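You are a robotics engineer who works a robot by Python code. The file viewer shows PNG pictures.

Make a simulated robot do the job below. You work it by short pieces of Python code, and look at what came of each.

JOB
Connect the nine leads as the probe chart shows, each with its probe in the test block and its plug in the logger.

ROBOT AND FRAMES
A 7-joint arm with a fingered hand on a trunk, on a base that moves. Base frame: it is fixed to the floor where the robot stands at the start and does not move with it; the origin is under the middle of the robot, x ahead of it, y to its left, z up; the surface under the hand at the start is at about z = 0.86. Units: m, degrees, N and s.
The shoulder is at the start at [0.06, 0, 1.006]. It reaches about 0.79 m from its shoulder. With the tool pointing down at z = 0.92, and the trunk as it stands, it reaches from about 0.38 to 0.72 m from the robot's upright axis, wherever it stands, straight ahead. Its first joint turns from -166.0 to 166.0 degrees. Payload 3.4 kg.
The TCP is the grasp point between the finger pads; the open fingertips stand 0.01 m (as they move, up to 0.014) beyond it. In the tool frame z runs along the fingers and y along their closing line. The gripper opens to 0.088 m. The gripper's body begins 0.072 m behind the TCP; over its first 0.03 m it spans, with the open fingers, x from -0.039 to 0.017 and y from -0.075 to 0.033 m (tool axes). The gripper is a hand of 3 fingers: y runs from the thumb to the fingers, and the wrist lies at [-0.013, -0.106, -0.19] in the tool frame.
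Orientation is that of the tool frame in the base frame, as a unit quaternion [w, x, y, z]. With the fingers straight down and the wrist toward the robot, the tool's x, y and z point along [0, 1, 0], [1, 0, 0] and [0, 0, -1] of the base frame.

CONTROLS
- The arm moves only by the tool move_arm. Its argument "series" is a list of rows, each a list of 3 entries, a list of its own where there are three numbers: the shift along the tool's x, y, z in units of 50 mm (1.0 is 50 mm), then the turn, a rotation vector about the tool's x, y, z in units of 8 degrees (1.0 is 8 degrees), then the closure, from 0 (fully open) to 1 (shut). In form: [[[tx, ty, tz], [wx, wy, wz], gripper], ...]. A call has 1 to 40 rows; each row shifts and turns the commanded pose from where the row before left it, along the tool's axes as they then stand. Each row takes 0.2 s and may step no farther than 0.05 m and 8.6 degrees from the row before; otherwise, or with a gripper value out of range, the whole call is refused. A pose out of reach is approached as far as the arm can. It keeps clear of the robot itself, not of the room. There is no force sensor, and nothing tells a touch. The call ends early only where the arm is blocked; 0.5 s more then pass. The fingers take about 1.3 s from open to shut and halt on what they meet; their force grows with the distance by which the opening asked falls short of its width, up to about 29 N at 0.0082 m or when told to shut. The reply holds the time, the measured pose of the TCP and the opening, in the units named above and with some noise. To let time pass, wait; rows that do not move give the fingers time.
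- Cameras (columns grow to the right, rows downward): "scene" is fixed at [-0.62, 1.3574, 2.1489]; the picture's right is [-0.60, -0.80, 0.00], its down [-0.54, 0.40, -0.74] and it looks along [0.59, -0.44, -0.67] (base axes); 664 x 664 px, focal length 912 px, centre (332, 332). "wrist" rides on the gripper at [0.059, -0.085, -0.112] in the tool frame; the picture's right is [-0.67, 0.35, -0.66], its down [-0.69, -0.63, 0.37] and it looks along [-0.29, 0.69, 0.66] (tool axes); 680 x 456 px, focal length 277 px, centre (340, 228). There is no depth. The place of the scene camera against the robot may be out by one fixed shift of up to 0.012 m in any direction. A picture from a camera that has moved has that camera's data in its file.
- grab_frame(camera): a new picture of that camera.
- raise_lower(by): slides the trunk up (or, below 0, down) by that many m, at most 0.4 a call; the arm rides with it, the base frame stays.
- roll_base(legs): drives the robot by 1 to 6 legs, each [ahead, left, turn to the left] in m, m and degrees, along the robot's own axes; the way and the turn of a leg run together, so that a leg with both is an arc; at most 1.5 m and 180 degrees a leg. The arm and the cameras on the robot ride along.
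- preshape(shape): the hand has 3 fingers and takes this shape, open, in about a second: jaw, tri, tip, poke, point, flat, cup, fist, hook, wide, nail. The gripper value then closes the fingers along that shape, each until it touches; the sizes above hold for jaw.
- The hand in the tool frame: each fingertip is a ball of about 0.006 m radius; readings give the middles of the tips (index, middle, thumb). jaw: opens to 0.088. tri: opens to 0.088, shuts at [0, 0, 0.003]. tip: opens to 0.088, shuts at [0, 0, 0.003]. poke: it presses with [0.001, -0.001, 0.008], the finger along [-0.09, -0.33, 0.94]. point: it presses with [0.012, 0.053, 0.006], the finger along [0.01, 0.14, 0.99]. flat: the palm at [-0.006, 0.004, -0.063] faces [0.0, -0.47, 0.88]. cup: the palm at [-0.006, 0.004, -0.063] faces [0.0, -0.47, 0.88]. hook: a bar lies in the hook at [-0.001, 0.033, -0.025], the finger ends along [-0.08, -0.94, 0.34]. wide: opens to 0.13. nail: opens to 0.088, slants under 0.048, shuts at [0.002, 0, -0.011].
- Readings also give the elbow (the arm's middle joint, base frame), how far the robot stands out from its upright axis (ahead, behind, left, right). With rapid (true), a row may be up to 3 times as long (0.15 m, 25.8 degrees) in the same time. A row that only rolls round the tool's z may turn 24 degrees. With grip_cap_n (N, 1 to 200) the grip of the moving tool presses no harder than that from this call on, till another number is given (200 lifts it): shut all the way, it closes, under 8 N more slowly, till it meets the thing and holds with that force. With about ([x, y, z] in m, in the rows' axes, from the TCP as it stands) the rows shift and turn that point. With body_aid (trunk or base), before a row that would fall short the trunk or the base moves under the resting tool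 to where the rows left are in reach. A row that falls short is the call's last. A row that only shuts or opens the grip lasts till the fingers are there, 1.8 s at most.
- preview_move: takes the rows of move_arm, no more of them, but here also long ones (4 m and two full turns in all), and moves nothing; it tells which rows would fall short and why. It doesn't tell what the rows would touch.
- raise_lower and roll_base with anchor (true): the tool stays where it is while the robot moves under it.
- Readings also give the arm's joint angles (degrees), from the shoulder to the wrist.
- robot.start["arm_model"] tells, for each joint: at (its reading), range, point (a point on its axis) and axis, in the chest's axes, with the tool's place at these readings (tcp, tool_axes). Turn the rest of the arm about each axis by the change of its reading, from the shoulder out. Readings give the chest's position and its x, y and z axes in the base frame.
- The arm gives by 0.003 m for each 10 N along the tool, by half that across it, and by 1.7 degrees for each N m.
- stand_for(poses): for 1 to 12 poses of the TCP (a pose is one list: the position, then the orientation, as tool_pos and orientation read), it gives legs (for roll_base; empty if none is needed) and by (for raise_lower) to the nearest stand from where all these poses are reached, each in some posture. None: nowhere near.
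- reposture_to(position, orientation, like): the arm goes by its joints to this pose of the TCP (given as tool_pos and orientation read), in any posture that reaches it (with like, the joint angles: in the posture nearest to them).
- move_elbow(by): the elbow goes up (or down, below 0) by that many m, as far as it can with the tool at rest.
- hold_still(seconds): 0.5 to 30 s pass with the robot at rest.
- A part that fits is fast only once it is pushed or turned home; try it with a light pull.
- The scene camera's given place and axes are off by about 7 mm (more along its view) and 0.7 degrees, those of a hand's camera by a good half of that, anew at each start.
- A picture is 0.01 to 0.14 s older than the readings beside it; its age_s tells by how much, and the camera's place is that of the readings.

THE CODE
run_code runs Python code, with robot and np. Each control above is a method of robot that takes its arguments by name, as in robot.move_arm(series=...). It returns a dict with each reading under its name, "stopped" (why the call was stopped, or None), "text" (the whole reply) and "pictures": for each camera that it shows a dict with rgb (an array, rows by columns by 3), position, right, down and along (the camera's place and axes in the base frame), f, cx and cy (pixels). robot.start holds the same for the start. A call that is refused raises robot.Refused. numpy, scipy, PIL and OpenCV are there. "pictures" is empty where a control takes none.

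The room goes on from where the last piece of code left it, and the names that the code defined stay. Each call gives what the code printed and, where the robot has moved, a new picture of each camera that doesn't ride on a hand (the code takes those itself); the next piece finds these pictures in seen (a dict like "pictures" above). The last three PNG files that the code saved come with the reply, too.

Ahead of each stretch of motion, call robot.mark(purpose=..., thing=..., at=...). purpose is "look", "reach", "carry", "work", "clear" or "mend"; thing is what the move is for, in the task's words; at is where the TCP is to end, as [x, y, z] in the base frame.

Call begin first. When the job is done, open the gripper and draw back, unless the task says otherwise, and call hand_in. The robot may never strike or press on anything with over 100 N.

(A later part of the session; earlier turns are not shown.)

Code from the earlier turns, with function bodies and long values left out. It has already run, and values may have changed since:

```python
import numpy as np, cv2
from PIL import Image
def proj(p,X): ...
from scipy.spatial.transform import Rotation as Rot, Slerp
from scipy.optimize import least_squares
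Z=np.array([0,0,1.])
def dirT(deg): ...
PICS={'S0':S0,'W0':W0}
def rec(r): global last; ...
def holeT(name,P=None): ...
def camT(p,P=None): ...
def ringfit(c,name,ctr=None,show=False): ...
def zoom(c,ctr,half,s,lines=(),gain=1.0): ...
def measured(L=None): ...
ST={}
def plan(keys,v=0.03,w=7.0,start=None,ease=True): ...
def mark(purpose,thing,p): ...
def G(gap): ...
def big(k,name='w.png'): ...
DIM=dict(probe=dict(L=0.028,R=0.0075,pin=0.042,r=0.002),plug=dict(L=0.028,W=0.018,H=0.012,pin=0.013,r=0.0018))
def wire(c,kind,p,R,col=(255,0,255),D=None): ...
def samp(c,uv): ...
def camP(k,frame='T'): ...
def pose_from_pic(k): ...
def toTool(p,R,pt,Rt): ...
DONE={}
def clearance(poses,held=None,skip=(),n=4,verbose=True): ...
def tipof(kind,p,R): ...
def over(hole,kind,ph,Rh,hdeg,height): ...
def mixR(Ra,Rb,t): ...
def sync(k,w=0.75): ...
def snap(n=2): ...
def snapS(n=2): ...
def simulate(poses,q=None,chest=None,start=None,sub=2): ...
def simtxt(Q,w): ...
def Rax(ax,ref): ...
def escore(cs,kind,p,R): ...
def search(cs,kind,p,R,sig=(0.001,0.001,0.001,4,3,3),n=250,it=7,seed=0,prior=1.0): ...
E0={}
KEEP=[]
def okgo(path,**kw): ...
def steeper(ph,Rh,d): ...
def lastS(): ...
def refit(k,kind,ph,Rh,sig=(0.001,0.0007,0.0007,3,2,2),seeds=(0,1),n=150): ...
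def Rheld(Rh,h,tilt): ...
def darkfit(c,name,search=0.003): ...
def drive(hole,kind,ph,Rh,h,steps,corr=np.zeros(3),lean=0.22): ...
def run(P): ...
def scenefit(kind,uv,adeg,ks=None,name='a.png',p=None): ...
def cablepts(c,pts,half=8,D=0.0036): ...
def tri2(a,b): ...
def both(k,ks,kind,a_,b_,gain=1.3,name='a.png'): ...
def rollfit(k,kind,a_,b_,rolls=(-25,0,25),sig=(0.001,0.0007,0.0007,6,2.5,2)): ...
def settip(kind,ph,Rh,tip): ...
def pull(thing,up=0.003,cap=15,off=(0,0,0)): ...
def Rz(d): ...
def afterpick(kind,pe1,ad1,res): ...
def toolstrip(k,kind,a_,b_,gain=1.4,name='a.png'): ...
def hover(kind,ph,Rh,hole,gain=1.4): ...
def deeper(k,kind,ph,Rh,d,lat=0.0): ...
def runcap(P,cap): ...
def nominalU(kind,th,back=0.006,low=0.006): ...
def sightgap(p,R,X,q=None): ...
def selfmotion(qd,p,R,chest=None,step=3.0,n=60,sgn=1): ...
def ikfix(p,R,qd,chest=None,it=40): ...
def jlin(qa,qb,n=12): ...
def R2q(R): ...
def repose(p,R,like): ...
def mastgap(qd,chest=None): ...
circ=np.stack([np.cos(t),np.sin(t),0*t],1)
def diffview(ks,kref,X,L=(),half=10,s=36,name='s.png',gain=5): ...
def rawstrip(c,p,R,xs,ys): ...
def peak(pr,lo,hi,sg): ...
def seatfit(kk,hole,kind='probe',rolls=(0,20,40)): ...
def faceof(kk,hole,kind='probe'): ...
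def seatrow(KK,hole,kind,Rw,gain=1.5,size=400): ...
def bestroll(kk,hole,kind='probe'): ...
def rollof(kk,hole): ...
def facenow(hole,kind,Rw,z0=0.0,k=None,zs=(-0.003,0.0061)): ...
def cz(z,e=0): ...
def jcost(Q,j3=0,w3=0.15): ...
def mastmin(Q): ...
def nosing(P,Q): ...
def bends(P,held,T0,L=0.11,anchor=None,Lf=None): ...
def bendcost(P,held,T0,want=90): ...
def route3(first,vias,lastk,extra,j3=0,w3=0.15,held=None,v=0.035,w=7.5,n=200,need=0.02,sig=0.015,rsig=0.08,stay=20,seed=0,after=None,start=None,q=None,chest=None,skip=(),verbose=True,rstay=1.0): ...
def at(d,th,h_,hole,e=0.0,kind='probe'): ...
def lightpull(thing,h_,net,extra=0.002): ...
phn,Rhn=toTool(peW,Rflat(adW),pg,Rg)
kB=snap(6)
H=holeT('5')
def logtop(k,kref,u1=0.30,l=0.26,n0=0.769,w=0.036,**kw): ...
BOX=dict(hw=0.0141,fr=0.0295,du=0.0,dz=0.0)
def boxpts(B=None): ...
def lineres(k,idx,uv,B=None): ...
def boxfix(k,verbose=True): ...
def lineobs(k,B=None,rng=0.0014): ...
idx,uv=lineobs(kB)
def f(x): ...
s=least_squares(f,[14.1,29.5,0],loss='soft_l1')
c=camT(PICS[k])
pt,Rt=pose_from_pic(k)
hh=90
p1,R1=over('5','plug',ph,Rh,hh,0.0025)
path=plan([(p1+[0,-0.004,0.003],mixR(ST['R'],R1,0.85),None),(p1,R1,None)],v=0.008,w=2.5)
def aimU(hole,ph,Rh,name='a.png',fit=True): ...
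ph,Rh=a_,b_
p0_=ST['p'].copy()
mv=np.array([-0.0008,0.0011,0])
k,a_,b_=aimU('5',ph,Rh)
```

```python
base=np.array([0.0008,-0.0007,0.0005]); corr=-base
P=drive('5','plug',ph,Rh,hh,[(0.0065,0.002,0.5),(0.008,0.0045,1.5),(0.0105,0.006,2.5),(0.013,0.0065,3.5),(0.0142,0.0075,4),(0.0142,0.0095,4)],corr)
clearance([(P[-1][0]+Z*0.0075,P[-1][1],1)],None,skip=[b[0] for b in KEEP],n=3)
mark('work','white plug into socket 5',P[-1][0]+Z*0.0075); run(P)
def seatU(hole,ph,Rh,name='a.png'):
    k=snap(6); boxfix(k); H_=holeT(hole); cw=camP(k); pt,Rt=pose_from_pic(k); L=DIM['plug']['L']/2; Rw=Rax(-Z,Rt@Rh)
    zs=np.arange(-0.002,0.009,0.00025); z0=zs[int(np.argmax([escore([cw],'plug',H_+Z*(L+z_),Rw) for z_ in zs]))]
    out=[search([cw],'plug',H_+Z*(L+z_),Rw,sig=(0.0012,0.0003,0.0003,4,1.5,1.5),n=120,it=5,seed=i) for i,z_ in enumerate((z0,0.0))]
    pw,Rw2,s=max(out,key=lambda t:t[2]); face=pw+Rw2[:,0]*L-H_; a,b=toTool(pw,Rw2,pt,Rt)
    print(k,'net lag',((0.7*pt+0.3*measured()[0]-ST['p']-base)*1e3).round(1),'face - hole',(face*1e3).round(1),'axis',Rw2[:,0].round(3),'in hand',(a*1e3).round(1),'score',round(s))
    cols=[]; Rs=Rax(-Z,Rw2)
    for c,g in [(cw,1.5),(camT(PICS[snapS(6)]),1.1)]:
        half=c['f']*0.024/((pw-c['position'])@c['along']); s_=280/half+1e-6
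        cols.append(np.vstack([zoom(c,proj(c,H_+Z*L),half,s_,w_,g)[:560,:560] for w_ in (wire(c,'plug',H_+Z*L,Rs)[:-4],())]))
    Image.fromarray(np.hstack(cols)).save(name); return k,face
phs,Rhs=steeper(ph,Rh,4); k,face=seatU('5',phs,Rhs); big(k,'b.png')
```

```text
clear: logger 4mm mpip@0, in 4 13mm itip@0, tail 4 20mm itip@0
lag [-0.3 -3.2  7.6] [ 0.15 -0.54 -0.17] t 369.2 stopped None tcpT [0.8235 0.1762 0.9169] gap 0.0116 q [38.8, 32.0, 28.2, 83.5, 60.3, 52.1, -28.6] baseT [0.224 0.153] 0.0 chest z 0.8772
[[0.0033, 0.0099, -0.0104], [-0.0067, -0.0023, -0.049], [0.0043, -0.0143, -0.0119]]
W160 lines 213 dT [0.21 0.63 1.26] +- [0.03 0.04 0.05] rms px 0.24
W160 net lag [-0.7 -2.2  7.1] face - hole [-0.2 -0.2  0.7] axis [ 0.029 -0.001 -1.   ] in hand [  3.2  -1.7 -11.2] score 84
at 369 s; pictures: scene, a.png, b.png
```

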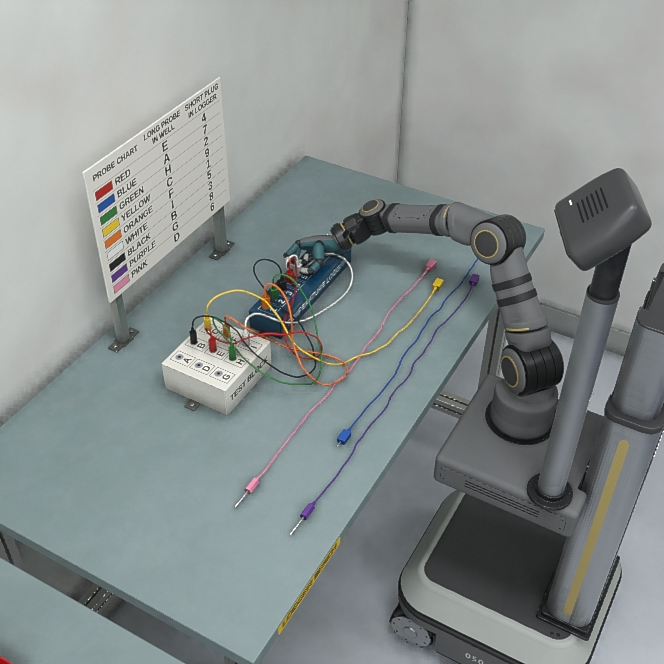

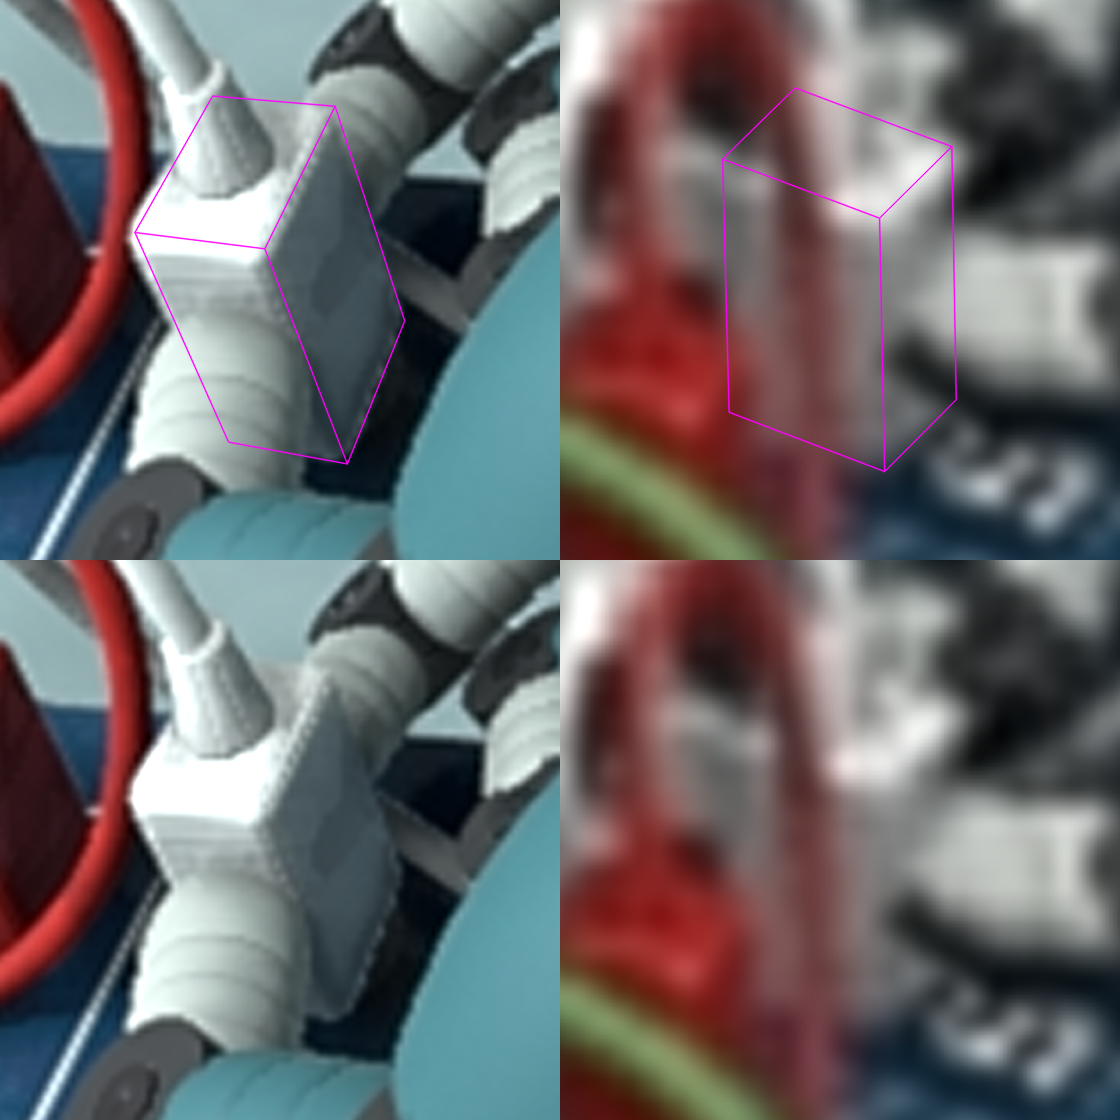

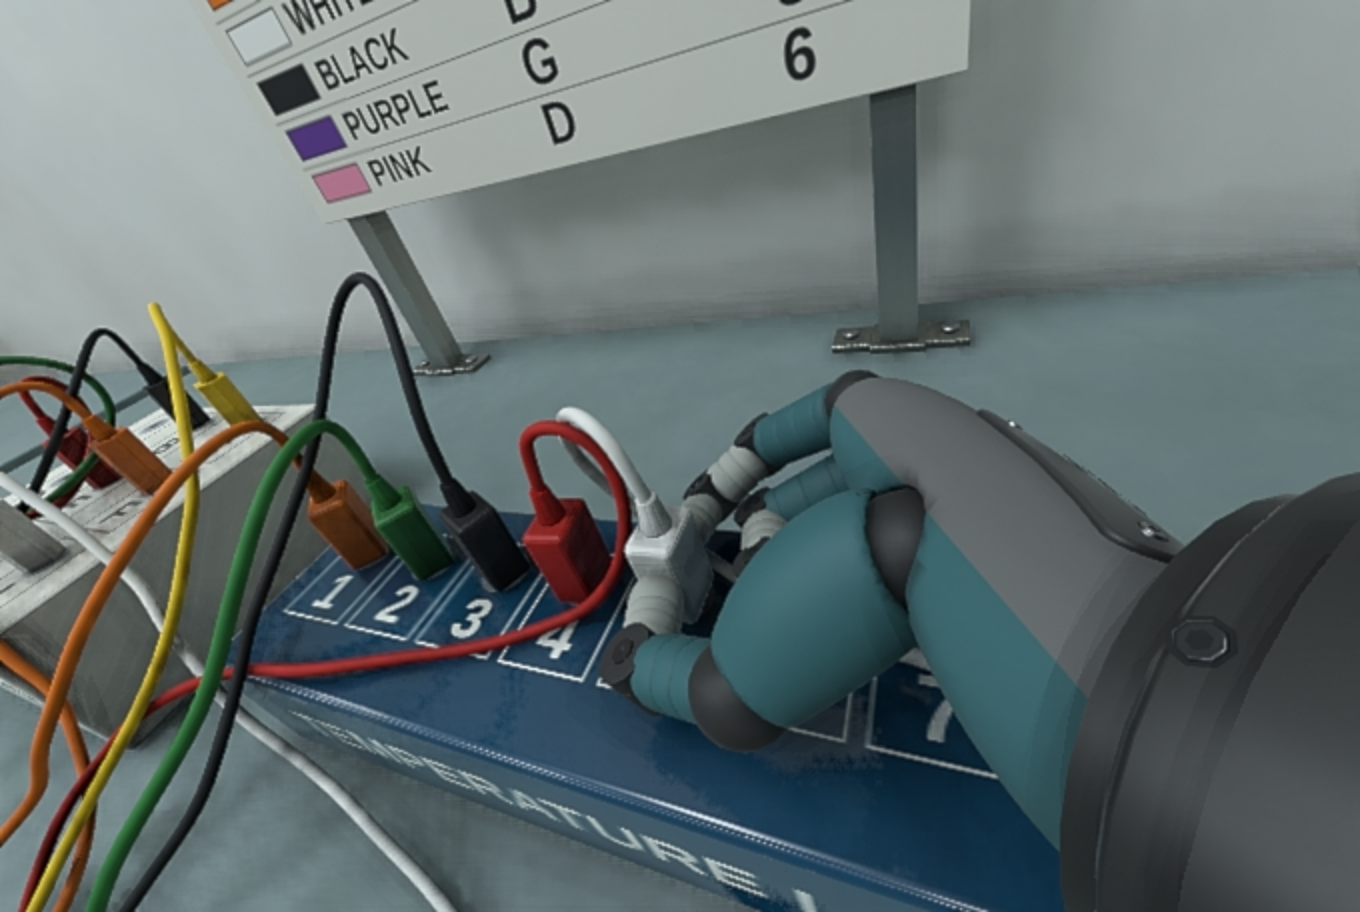

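```python
PLUGR={}
def plugseat(kk,hole):
    H_=holeT(hole); cw=camP(kk); L=DIM['plug']['L']/2; best=[]
    for r_ in (np.arange(0,180,6) if hole not in PLUGR else [None]):
        Rw=Rax(-Z,Rz(r_)@np.array([[0,1,0],[0,0,-1],[-1,0,0.]])) if r_ is not None else PLUGR[hole]
        for z_ in np.arange(-0.001,0.0031,0.0005): best.append((escore([cw],'plug',H_+Z*(L+z_),Rw),z_,Rw))
    best.sort(key=lambda t:-t[0]); out=[search([cw],'plug',H_+Z*(L+z_),Rw,sig=(0.0007,0.0003,0.0003,4,1,1),n=90,it=5) for s_,z_,Rw in best[:3]]
    pw,Rw2,s=max(out,key=lambda t:t[2]); return ((pw+Rw2[:,0]*L-H_)*1e3).round(1),round(s),Rax(-Z,Rw2)
row=[]
for h_ in '12345':
    f_,s_,Rw=plugseat(k,h_); print(h_,f_,s_); row.append(seatrow([k],h_,'plug',Rw,gain=1.6 if h_!='3' else 2.5,size=490))
    if h_!='5': PLUGR[h_]=Rw
Image.fromarray(np.vstack([np.hstack(row[:3]),np.hstack(row[2:])])).save('a.png')
```

```text
1 [-0.2 -0.3  0.2] 93
2 [-0.5  0.2  1.1] 112
3 [-0.4 -0.2  0.1] 103
4 [-0.2  0.3  0.4] 101
5 [-0.3 -0.3  1.3] 57
at 369 s; pictures: a.png
```

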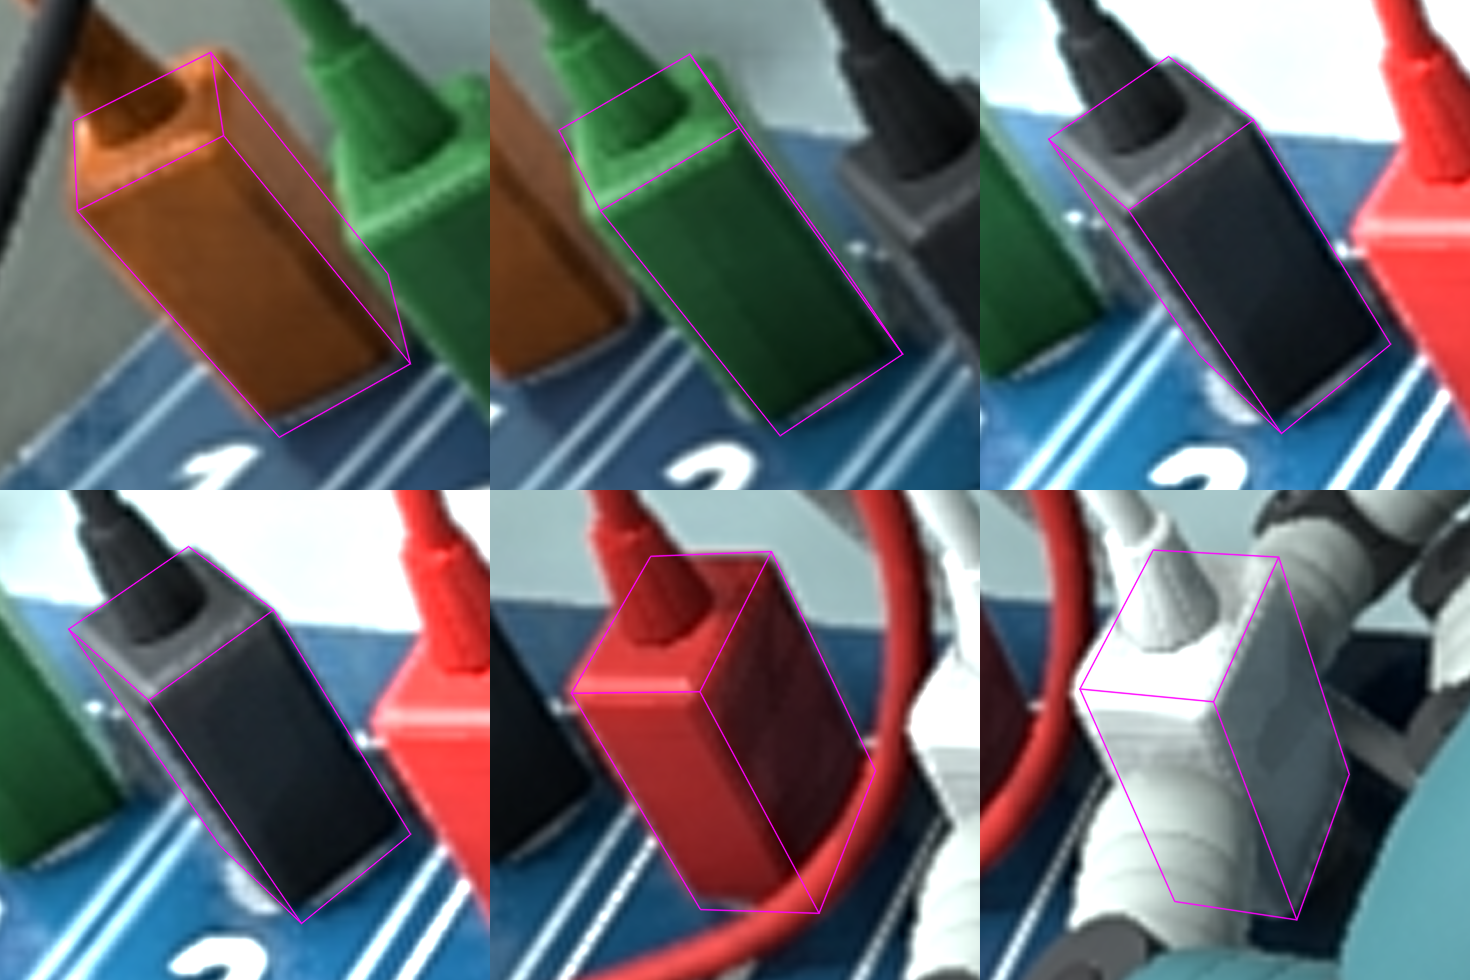

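```python
n0=lightpull('white plug in socket 5',hh,0.0075,0.0022)
k,face=seatU('5',phs,Rhs); ks=lastS()
Image.fromarray(PICS[ks]['rgb']).crop((200,190,520,430)).resize((1280,960),Image.BICUBIC).save('s.png')
pe,ad=scenefit('plug',None,-90,ks=ks,p=E0['pink plug'][0],name='b.png')
```

```text
lag [ 0.5 -2.2 -0.3] [-0.03  0.01 -0.09] t 370.4 stopped None tcpT [0.8237 0.1743 0.9184] gap 0.01 q [38.6, 31.8, 27.9, 82.9, 59.5, 52.6, -27.4] baseT [0.224 0.153] 0.0 chest z 0.8777
[[0.0034, 0.0102, -0.01], [-0.0067, -0.0023, -0.049], [0.0028, -0.0139, -0.0104]]
W161 lines 215 dT [-0.7  -1.03  0.69] +- [0.03 0.04 0.05] rms px 0.19
W161 net lag [-0.3 -1.3 -1. ] face - hole [-0.2 -0.2  0.9] axis [ 0.023  0.01  -1.   ] in hand [  2.3  -2.  -10.3] score 88
plug [([0.6032, -0.0635, 0.8655], np.float64(-87.9), 36), ([0.6032, -0.0635, 0.8656], np.float64(-88.0), 36)]
at 370 s; pictures: scene, a.png, s.png, b.png
```

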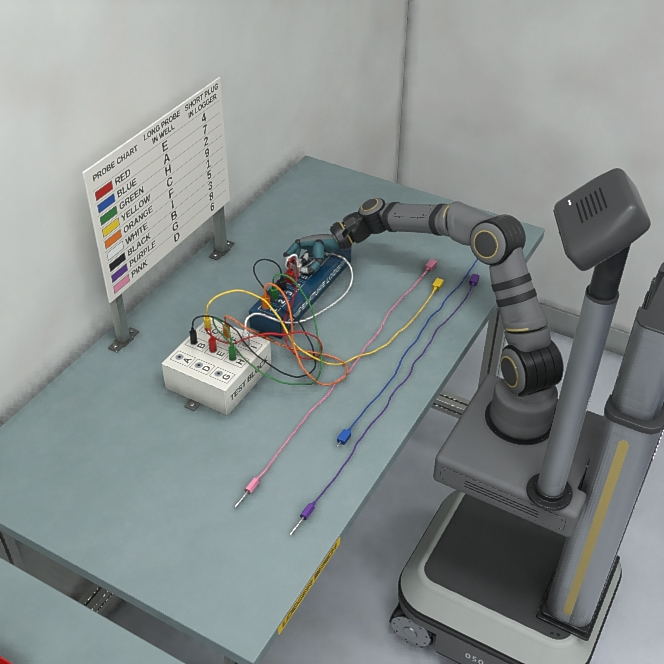

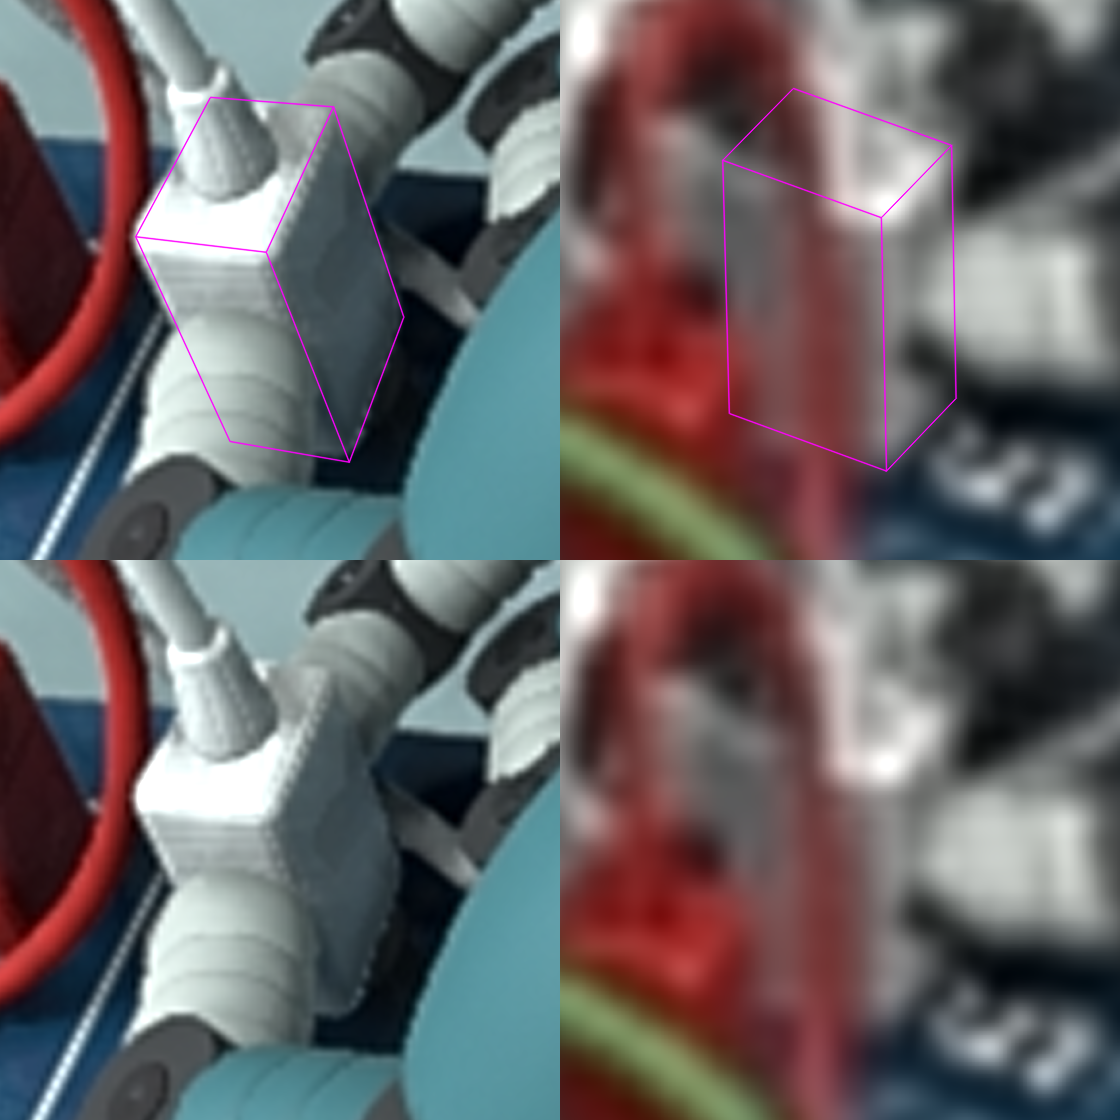

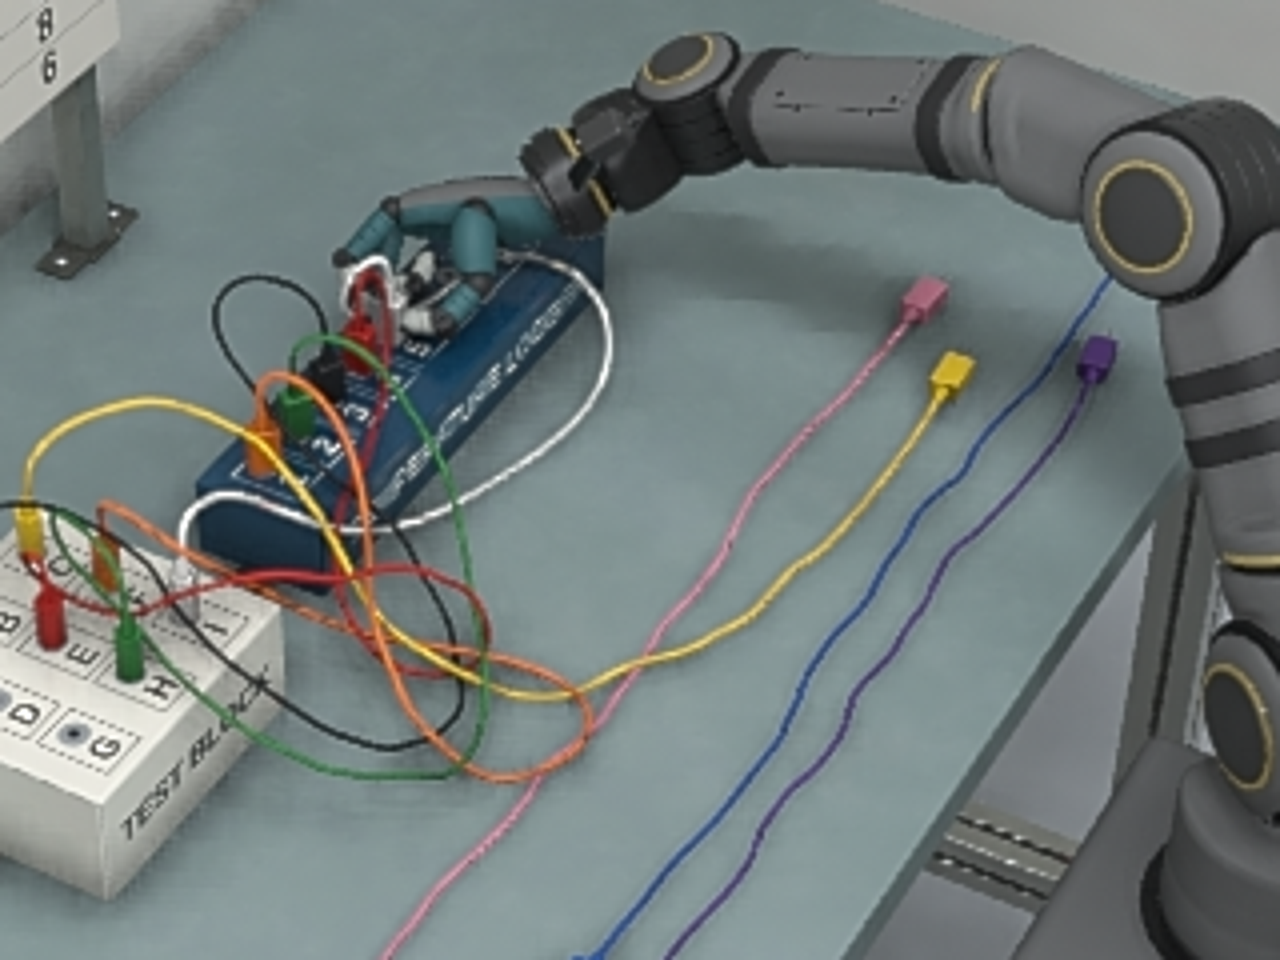

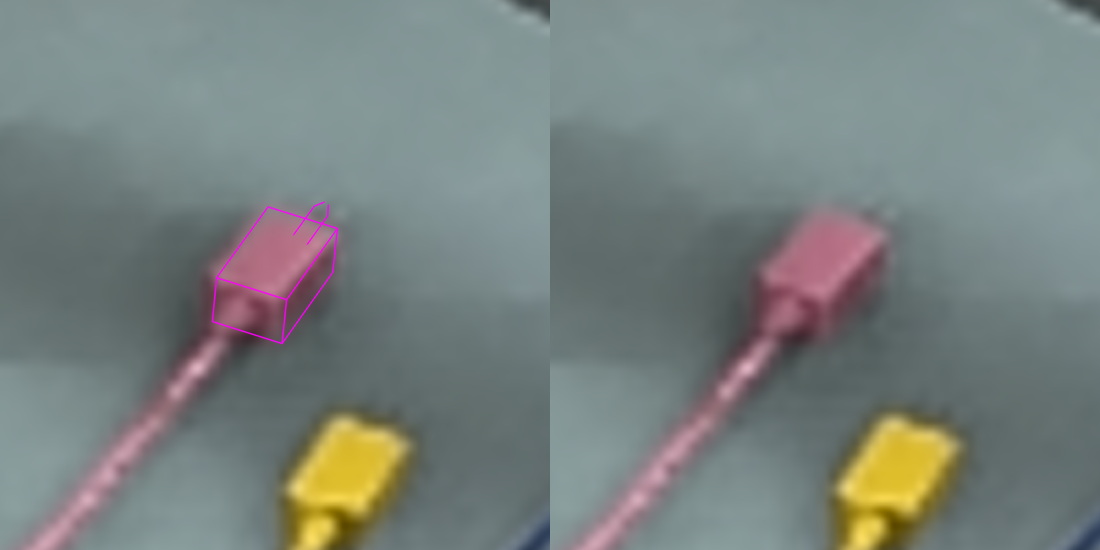

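```python
DONE['5']='white'; R_=ST['R']; gO=G(0.024); hd_=dirT(hh); p0_=n0+Z*0.001
P=plan([(p0_-hd_*0.018+Z*0.012,R_,None),(p0_+np.array([-0.012,-0.055,0.045]),Rot.from_rotvec(dirT(hh+90)*12,degrees=True).as_matrix()@R_,None)],v=0.02,start=(p0_,R_,gO))
clearance(P,None,skip=[b[0] for b in KEEP]+['in 5','tail 5'],n=3)
mark('clear','white plug',P[-1][0]); run([(p0_,R_,1.0),(p0_,R_,gO)]+P)
k=snap(6); boxfix(k); ks=snapS(6); big(k,'b.png'); print(plugseat(k,'5')[:2]); Image.fromarray(PICS[ks]['rgb']).crop((230,200,390,340)).resize((1280,1120),Image.BICUBIC).save('s.png')
```

```text
clear: logger 7mm mpip@0, in 4 17mm itip@0, tail 4 24mm itip@0
lag [-0.  -2.  -1.2] [-0.14  0.04 -0.24] t 373.0 stopped None tcpT [0.8118 0.1201 0.9609] gap 0.0249 q [38.0, 27.3, 21.9, 73.3, 46.8, 60.6, -19.3] baseT [0.224 0.153] 0.0 chest z 0.8778
[[0.0015, 0.0187, -0.0113], [-0.0071, -0.0027, -0.0398], [0.002, -0.0186, -0.0117]]
W162 lines 342 dT [ 0.1  -0.88  0.48] +- [0.02 0.02 0.04] rms px 0.19
(array([0.2, 0.1, 0.6]), 120)
at 373 s; pictures: scene, b.png, s.png
```

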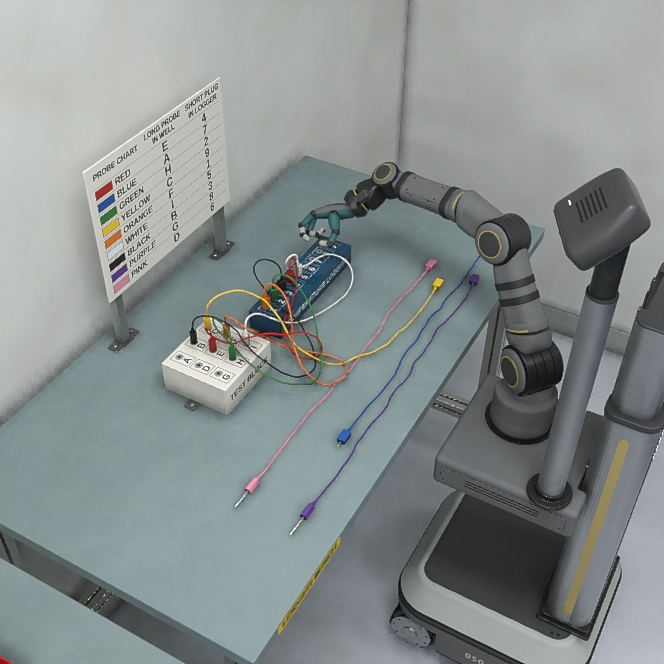

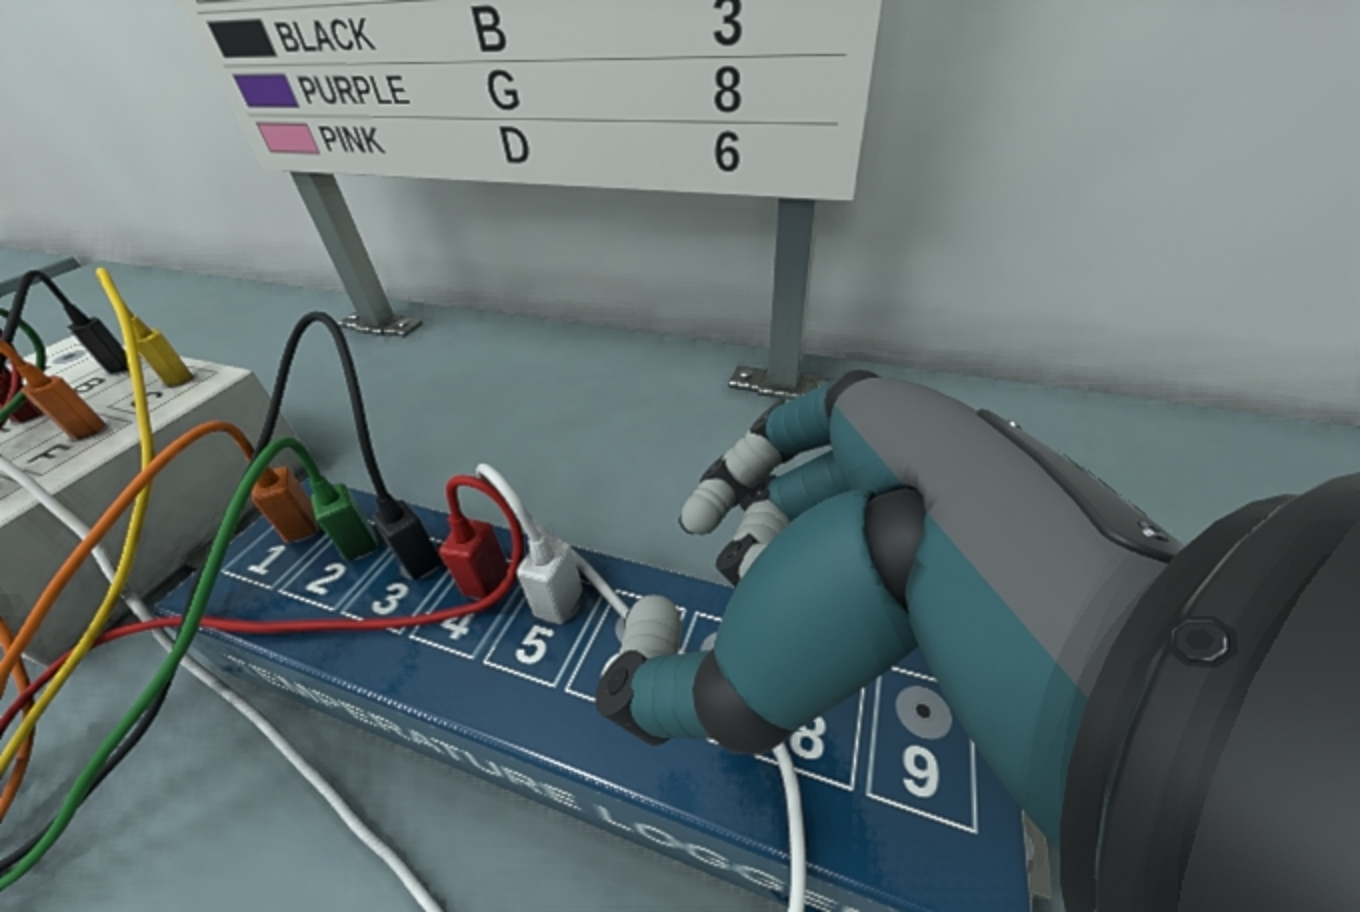

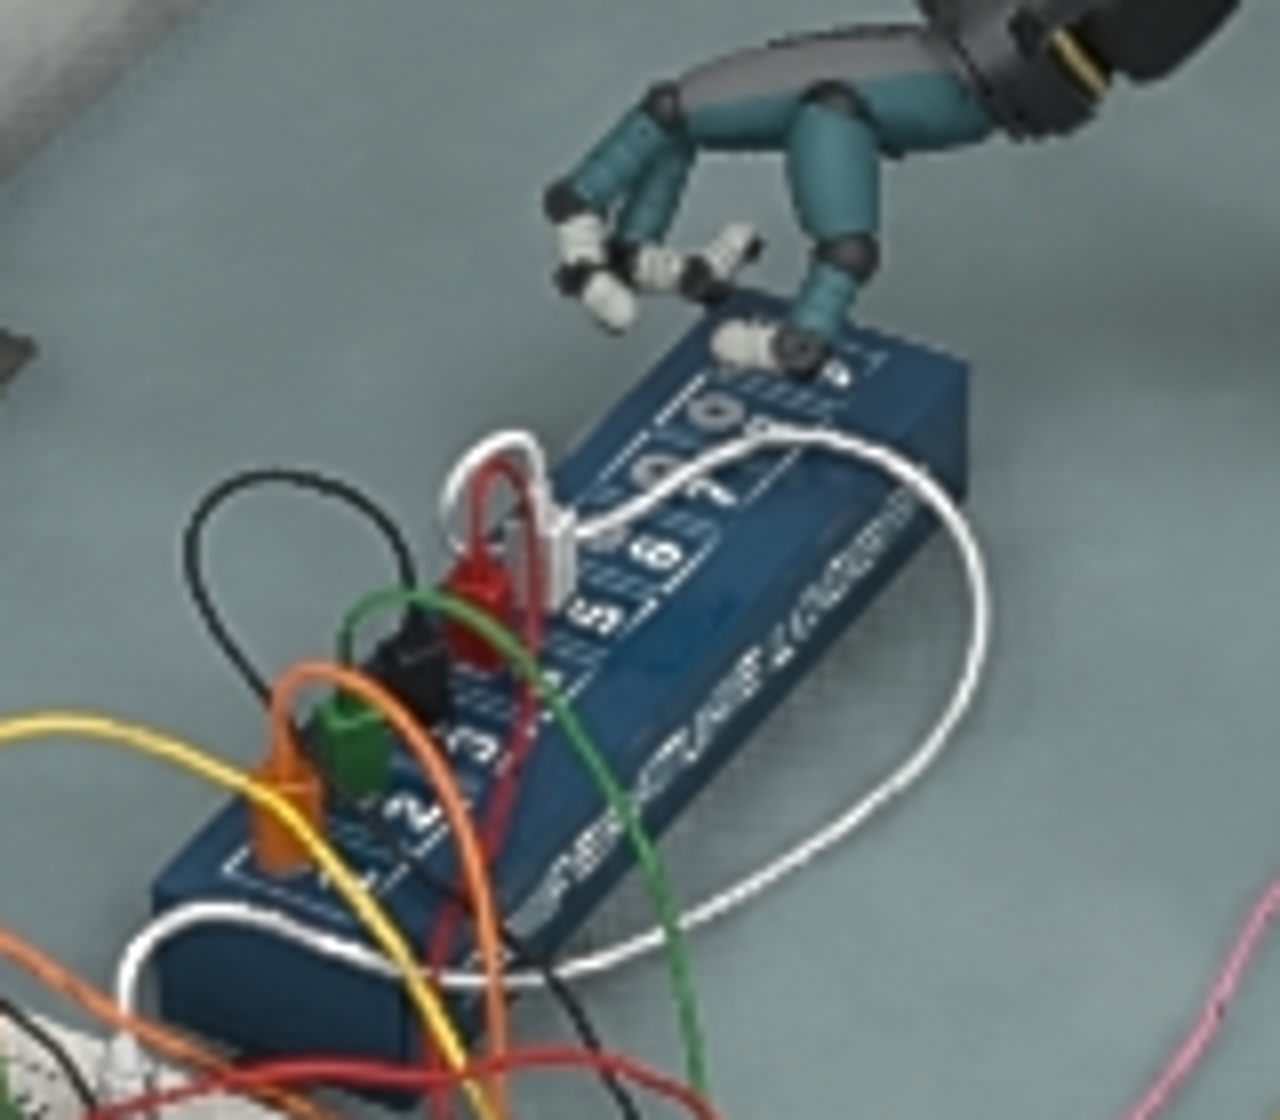

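```python
sync(k,0.9); tt=np.array([0.002,-0.0186,-0.0117]); Rs=Rheld(Rhn,90,32); zt=0.9096+0.0066
print('dip',np.degrees(np.arcsin(-Rs[2,2])).round(1),Rs.round(2))
def th_(n_,u_,z_): return np.array([n_,u_,z_])-Rs@tt
P1=plan([(th_(0.838,0.128,0.945),Rs,None),(th_(0.8435,0.134,zt+0.004),Rs,None),(th_(0.843,0.135,zt),Rs,None)],v=0.015,w=6)
P2=plan([(th_(0.822,0.143,zt),Rs,None),(th_(0.78,0.146,zt),Rs,None),(th_(0.748,0.144,zt),Rs,None),(th_(0.735,0.135,zt+0.03),Rs,None)],v=0.014,start=P1[-1])
clearance(P1+P2,None,skip=[b[0] for b in KEEP],n=4); Q,miss=simulate(P1+P2); print(simtxt(Q,miss))
mark('reach','white cable across socket 6',P1[-1][0]); okgo(P1,fuse=0)
k=snap(4); boxfix(k); pt,Rt=pose_from_pic(k); ft=np.array(last['fingertips']); print('thumb tip',(pt+Rt@ft[2]).round(4),'index',(pt+Rt@ft[0]).round(4)); big(k,'b.png')
ks=snapS(4); Image.fromarray(PICS[ks]['rgb']).crop((230,200,390,340)).resize((1280,1120),Image.BICUBIC).save('s.png')
```

```text
dip 60.0 [[ 0.    1.    0.  ]
 [ 0.87 -0.    0.5 ]
 [ 0.5  -0.   -0.87]]
clear: logger -1mm itip@9, in 5 6mm itip@11, tail 5 13mm itip@11, in 4 38mm itip@11
end [ 36.   9.  20.  95.  41.  52. -25.] j1 24..36 j4 60..97 j5 28..44 j6 46..60 j7 -27..-13 step 6 miss 0
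rows 7 err mm [-0.1  1.3  1.1] deg [-0.02  0.14 -0.04] t 374.7 stopped None tcpT [0.8615 0.1395 0.9063] gap 0.0249 q [23.9, 34.8, 16.5, 64.1, 28.8, 51.6, -14.4] baseT [0.224 0.153] 0.0 chest z 0.8778
W163 lines 224 dT [ 0.37 -0.86 -0.  ] +- [0.01 0.01 0.03] rms px 0.2
thumb tip [0.8435 0.1363 0.9174] index [0.8808 0.136  0.9167]
at 375 s; pictures: scene, b.png, s.png
```

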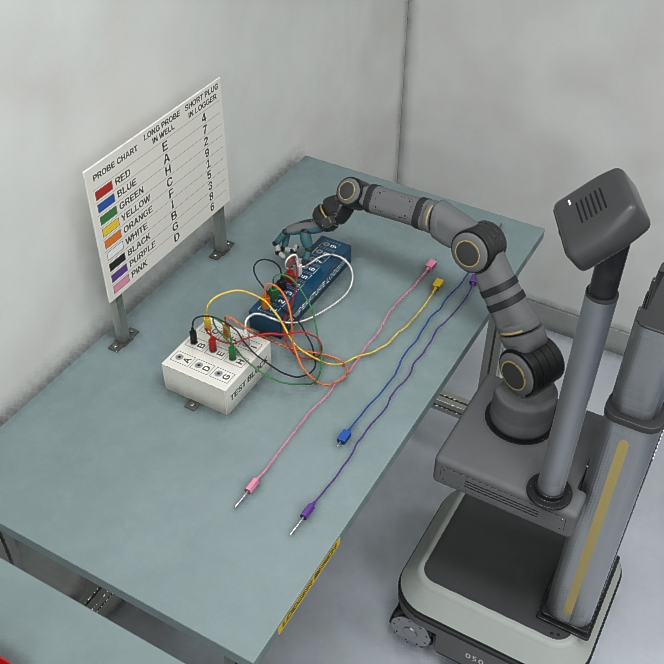

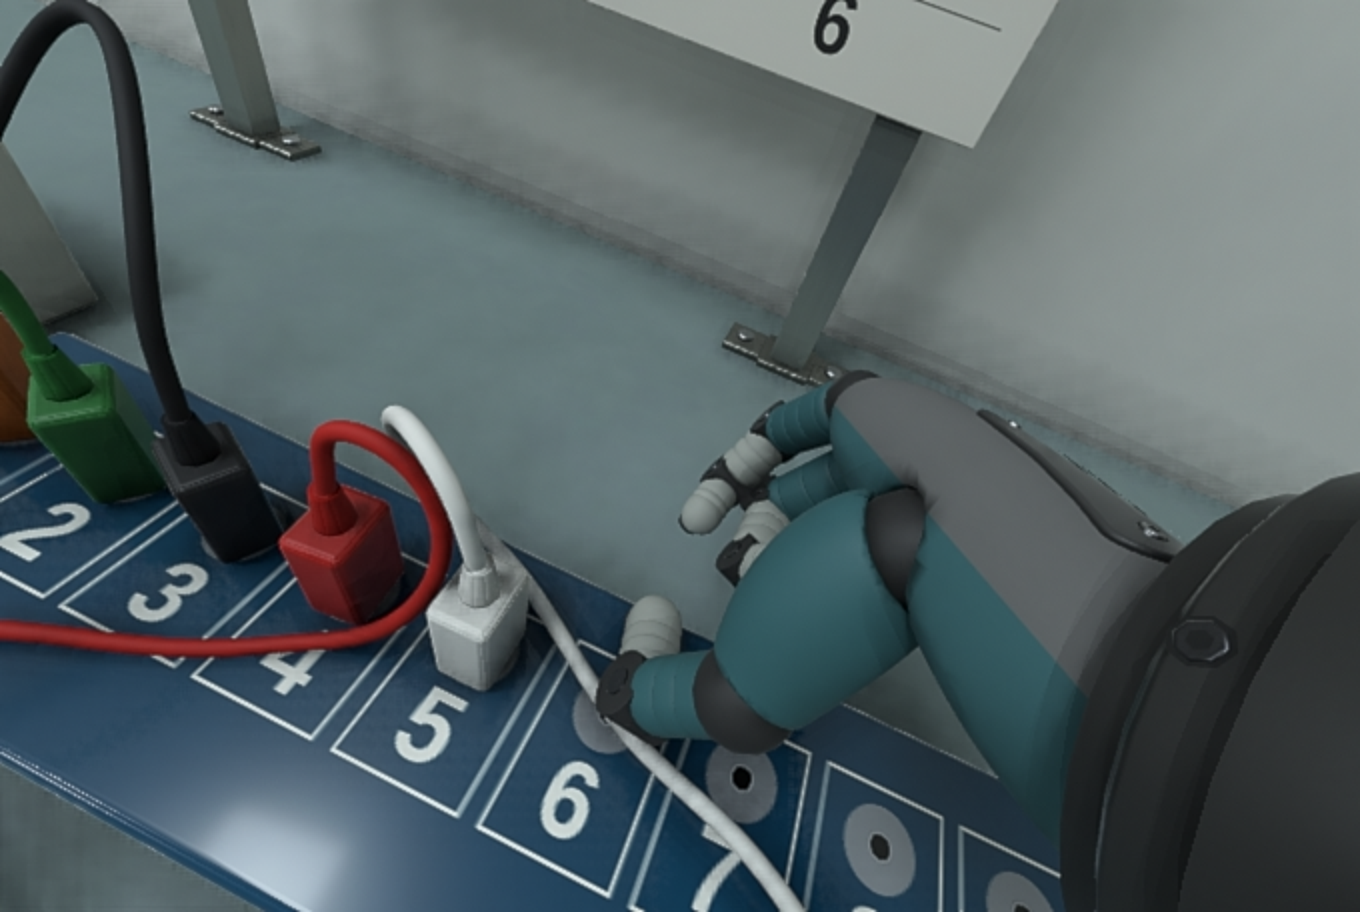

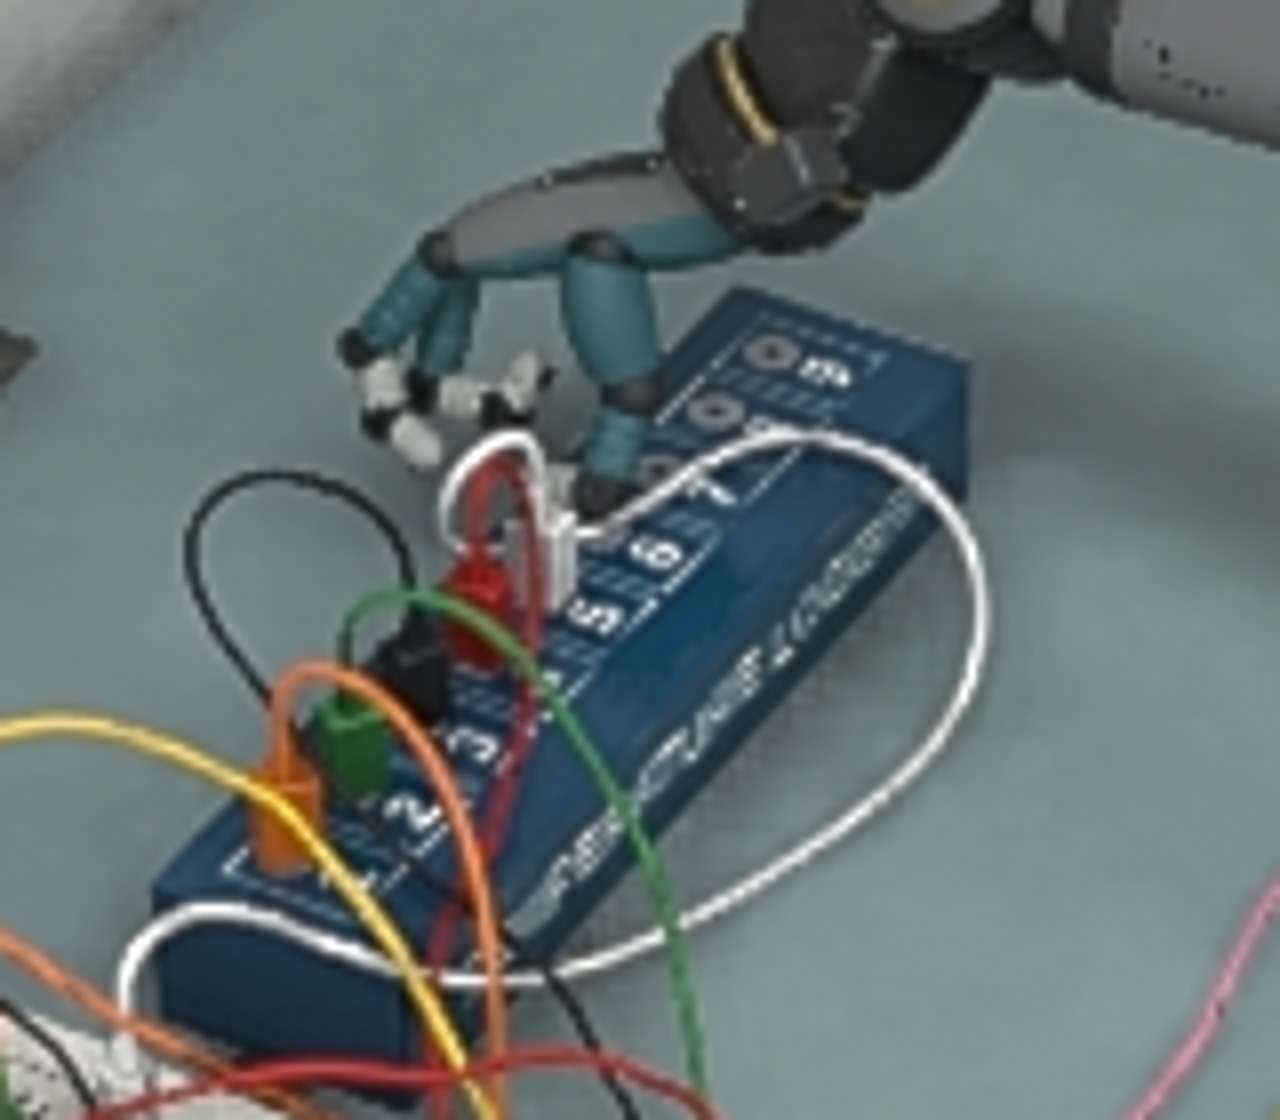

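```python
P2=[(p-[0,0.001,0.0006],R,g) for p,R,g in P2]
mark('work','white cable across socket 6',P2[-1][0]); okgo(P2[:-3],fuse=0.3)
k=snap(4); boxfix(k); pt,Rt=pose_from_pic(k); ft=np.array(last['fingertips']); print('thumb tip',(pt+Rt@ft[2]).round(4),'index',(pt+Rt@ft[0]).round(4)); big(k,'b.png')
ks=snapS(4); Image.fromarray(PICS[ks]['rgb']).crop((230,200,390,340)).resize((1280,1120),Image.BICUBIC).save('s.png')
```

```text
rows 8 err mm [ 6.5  3.3 -0.4] deg [0.27 0.47 0.87] t 377.1 stopped stopped in row 8: the arm was blocked; the commanded pose is now the measured one tcpT [0.7691 0.1489 0.9037] gap 0.0329 q [33.2, 14.1, 20.3, 93.9, 39.9, 47.9, -26.0] baseT [0.223 0.153] 0.1 chest z 0.8786
time: 377.1
tool_pos: [0.6408, 0.4506, 0.9037]
orientation: [-0.224, 0.52, 0.813, 0.134]
finger_gap: 0.0329
shape: nail
fingertips: [[0.0029, 0.0092, -0.0149], [-0.0071, -0.0027, -0.0398], [-0.0005, -0.033, -0.0079]]
joint angles: [33.2, 14.1, 20.3, 93.9, 39.9, 47.9, -26.0]
elbow: [0.2919, 0.2476, 1.1191]
joints allow a turn about the tool's z of: [110.0, -100.0]
trunk travel left (down, up): [-0.351, 0.239]
robot x, y, heading: [0.1408, 0.231, 24.3]
stands out: [0.595, 0.276, 0.273, 0.279]
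chest position: [0.1413, 0.2268, 0.8786]
chest axes: [[0.9113, 0.4118, 0.0003], [-0.4118, 0.9113, -0.0004], [-0.0005, 0.0003, 1.0]]
stopped in row 8: the arm was blocked; the commanded pose is now the measured one
W164 lines 236 dT [ 1.04  0.39 -0.6 ] +- [0.07 0.06 0.08] rms px 0.24
thumb tip [0.7375 0.1456 0.9152] index [0.7797 0.1456 0.923 ]
at 378 s; pictures: scene, b.png, s.png
```

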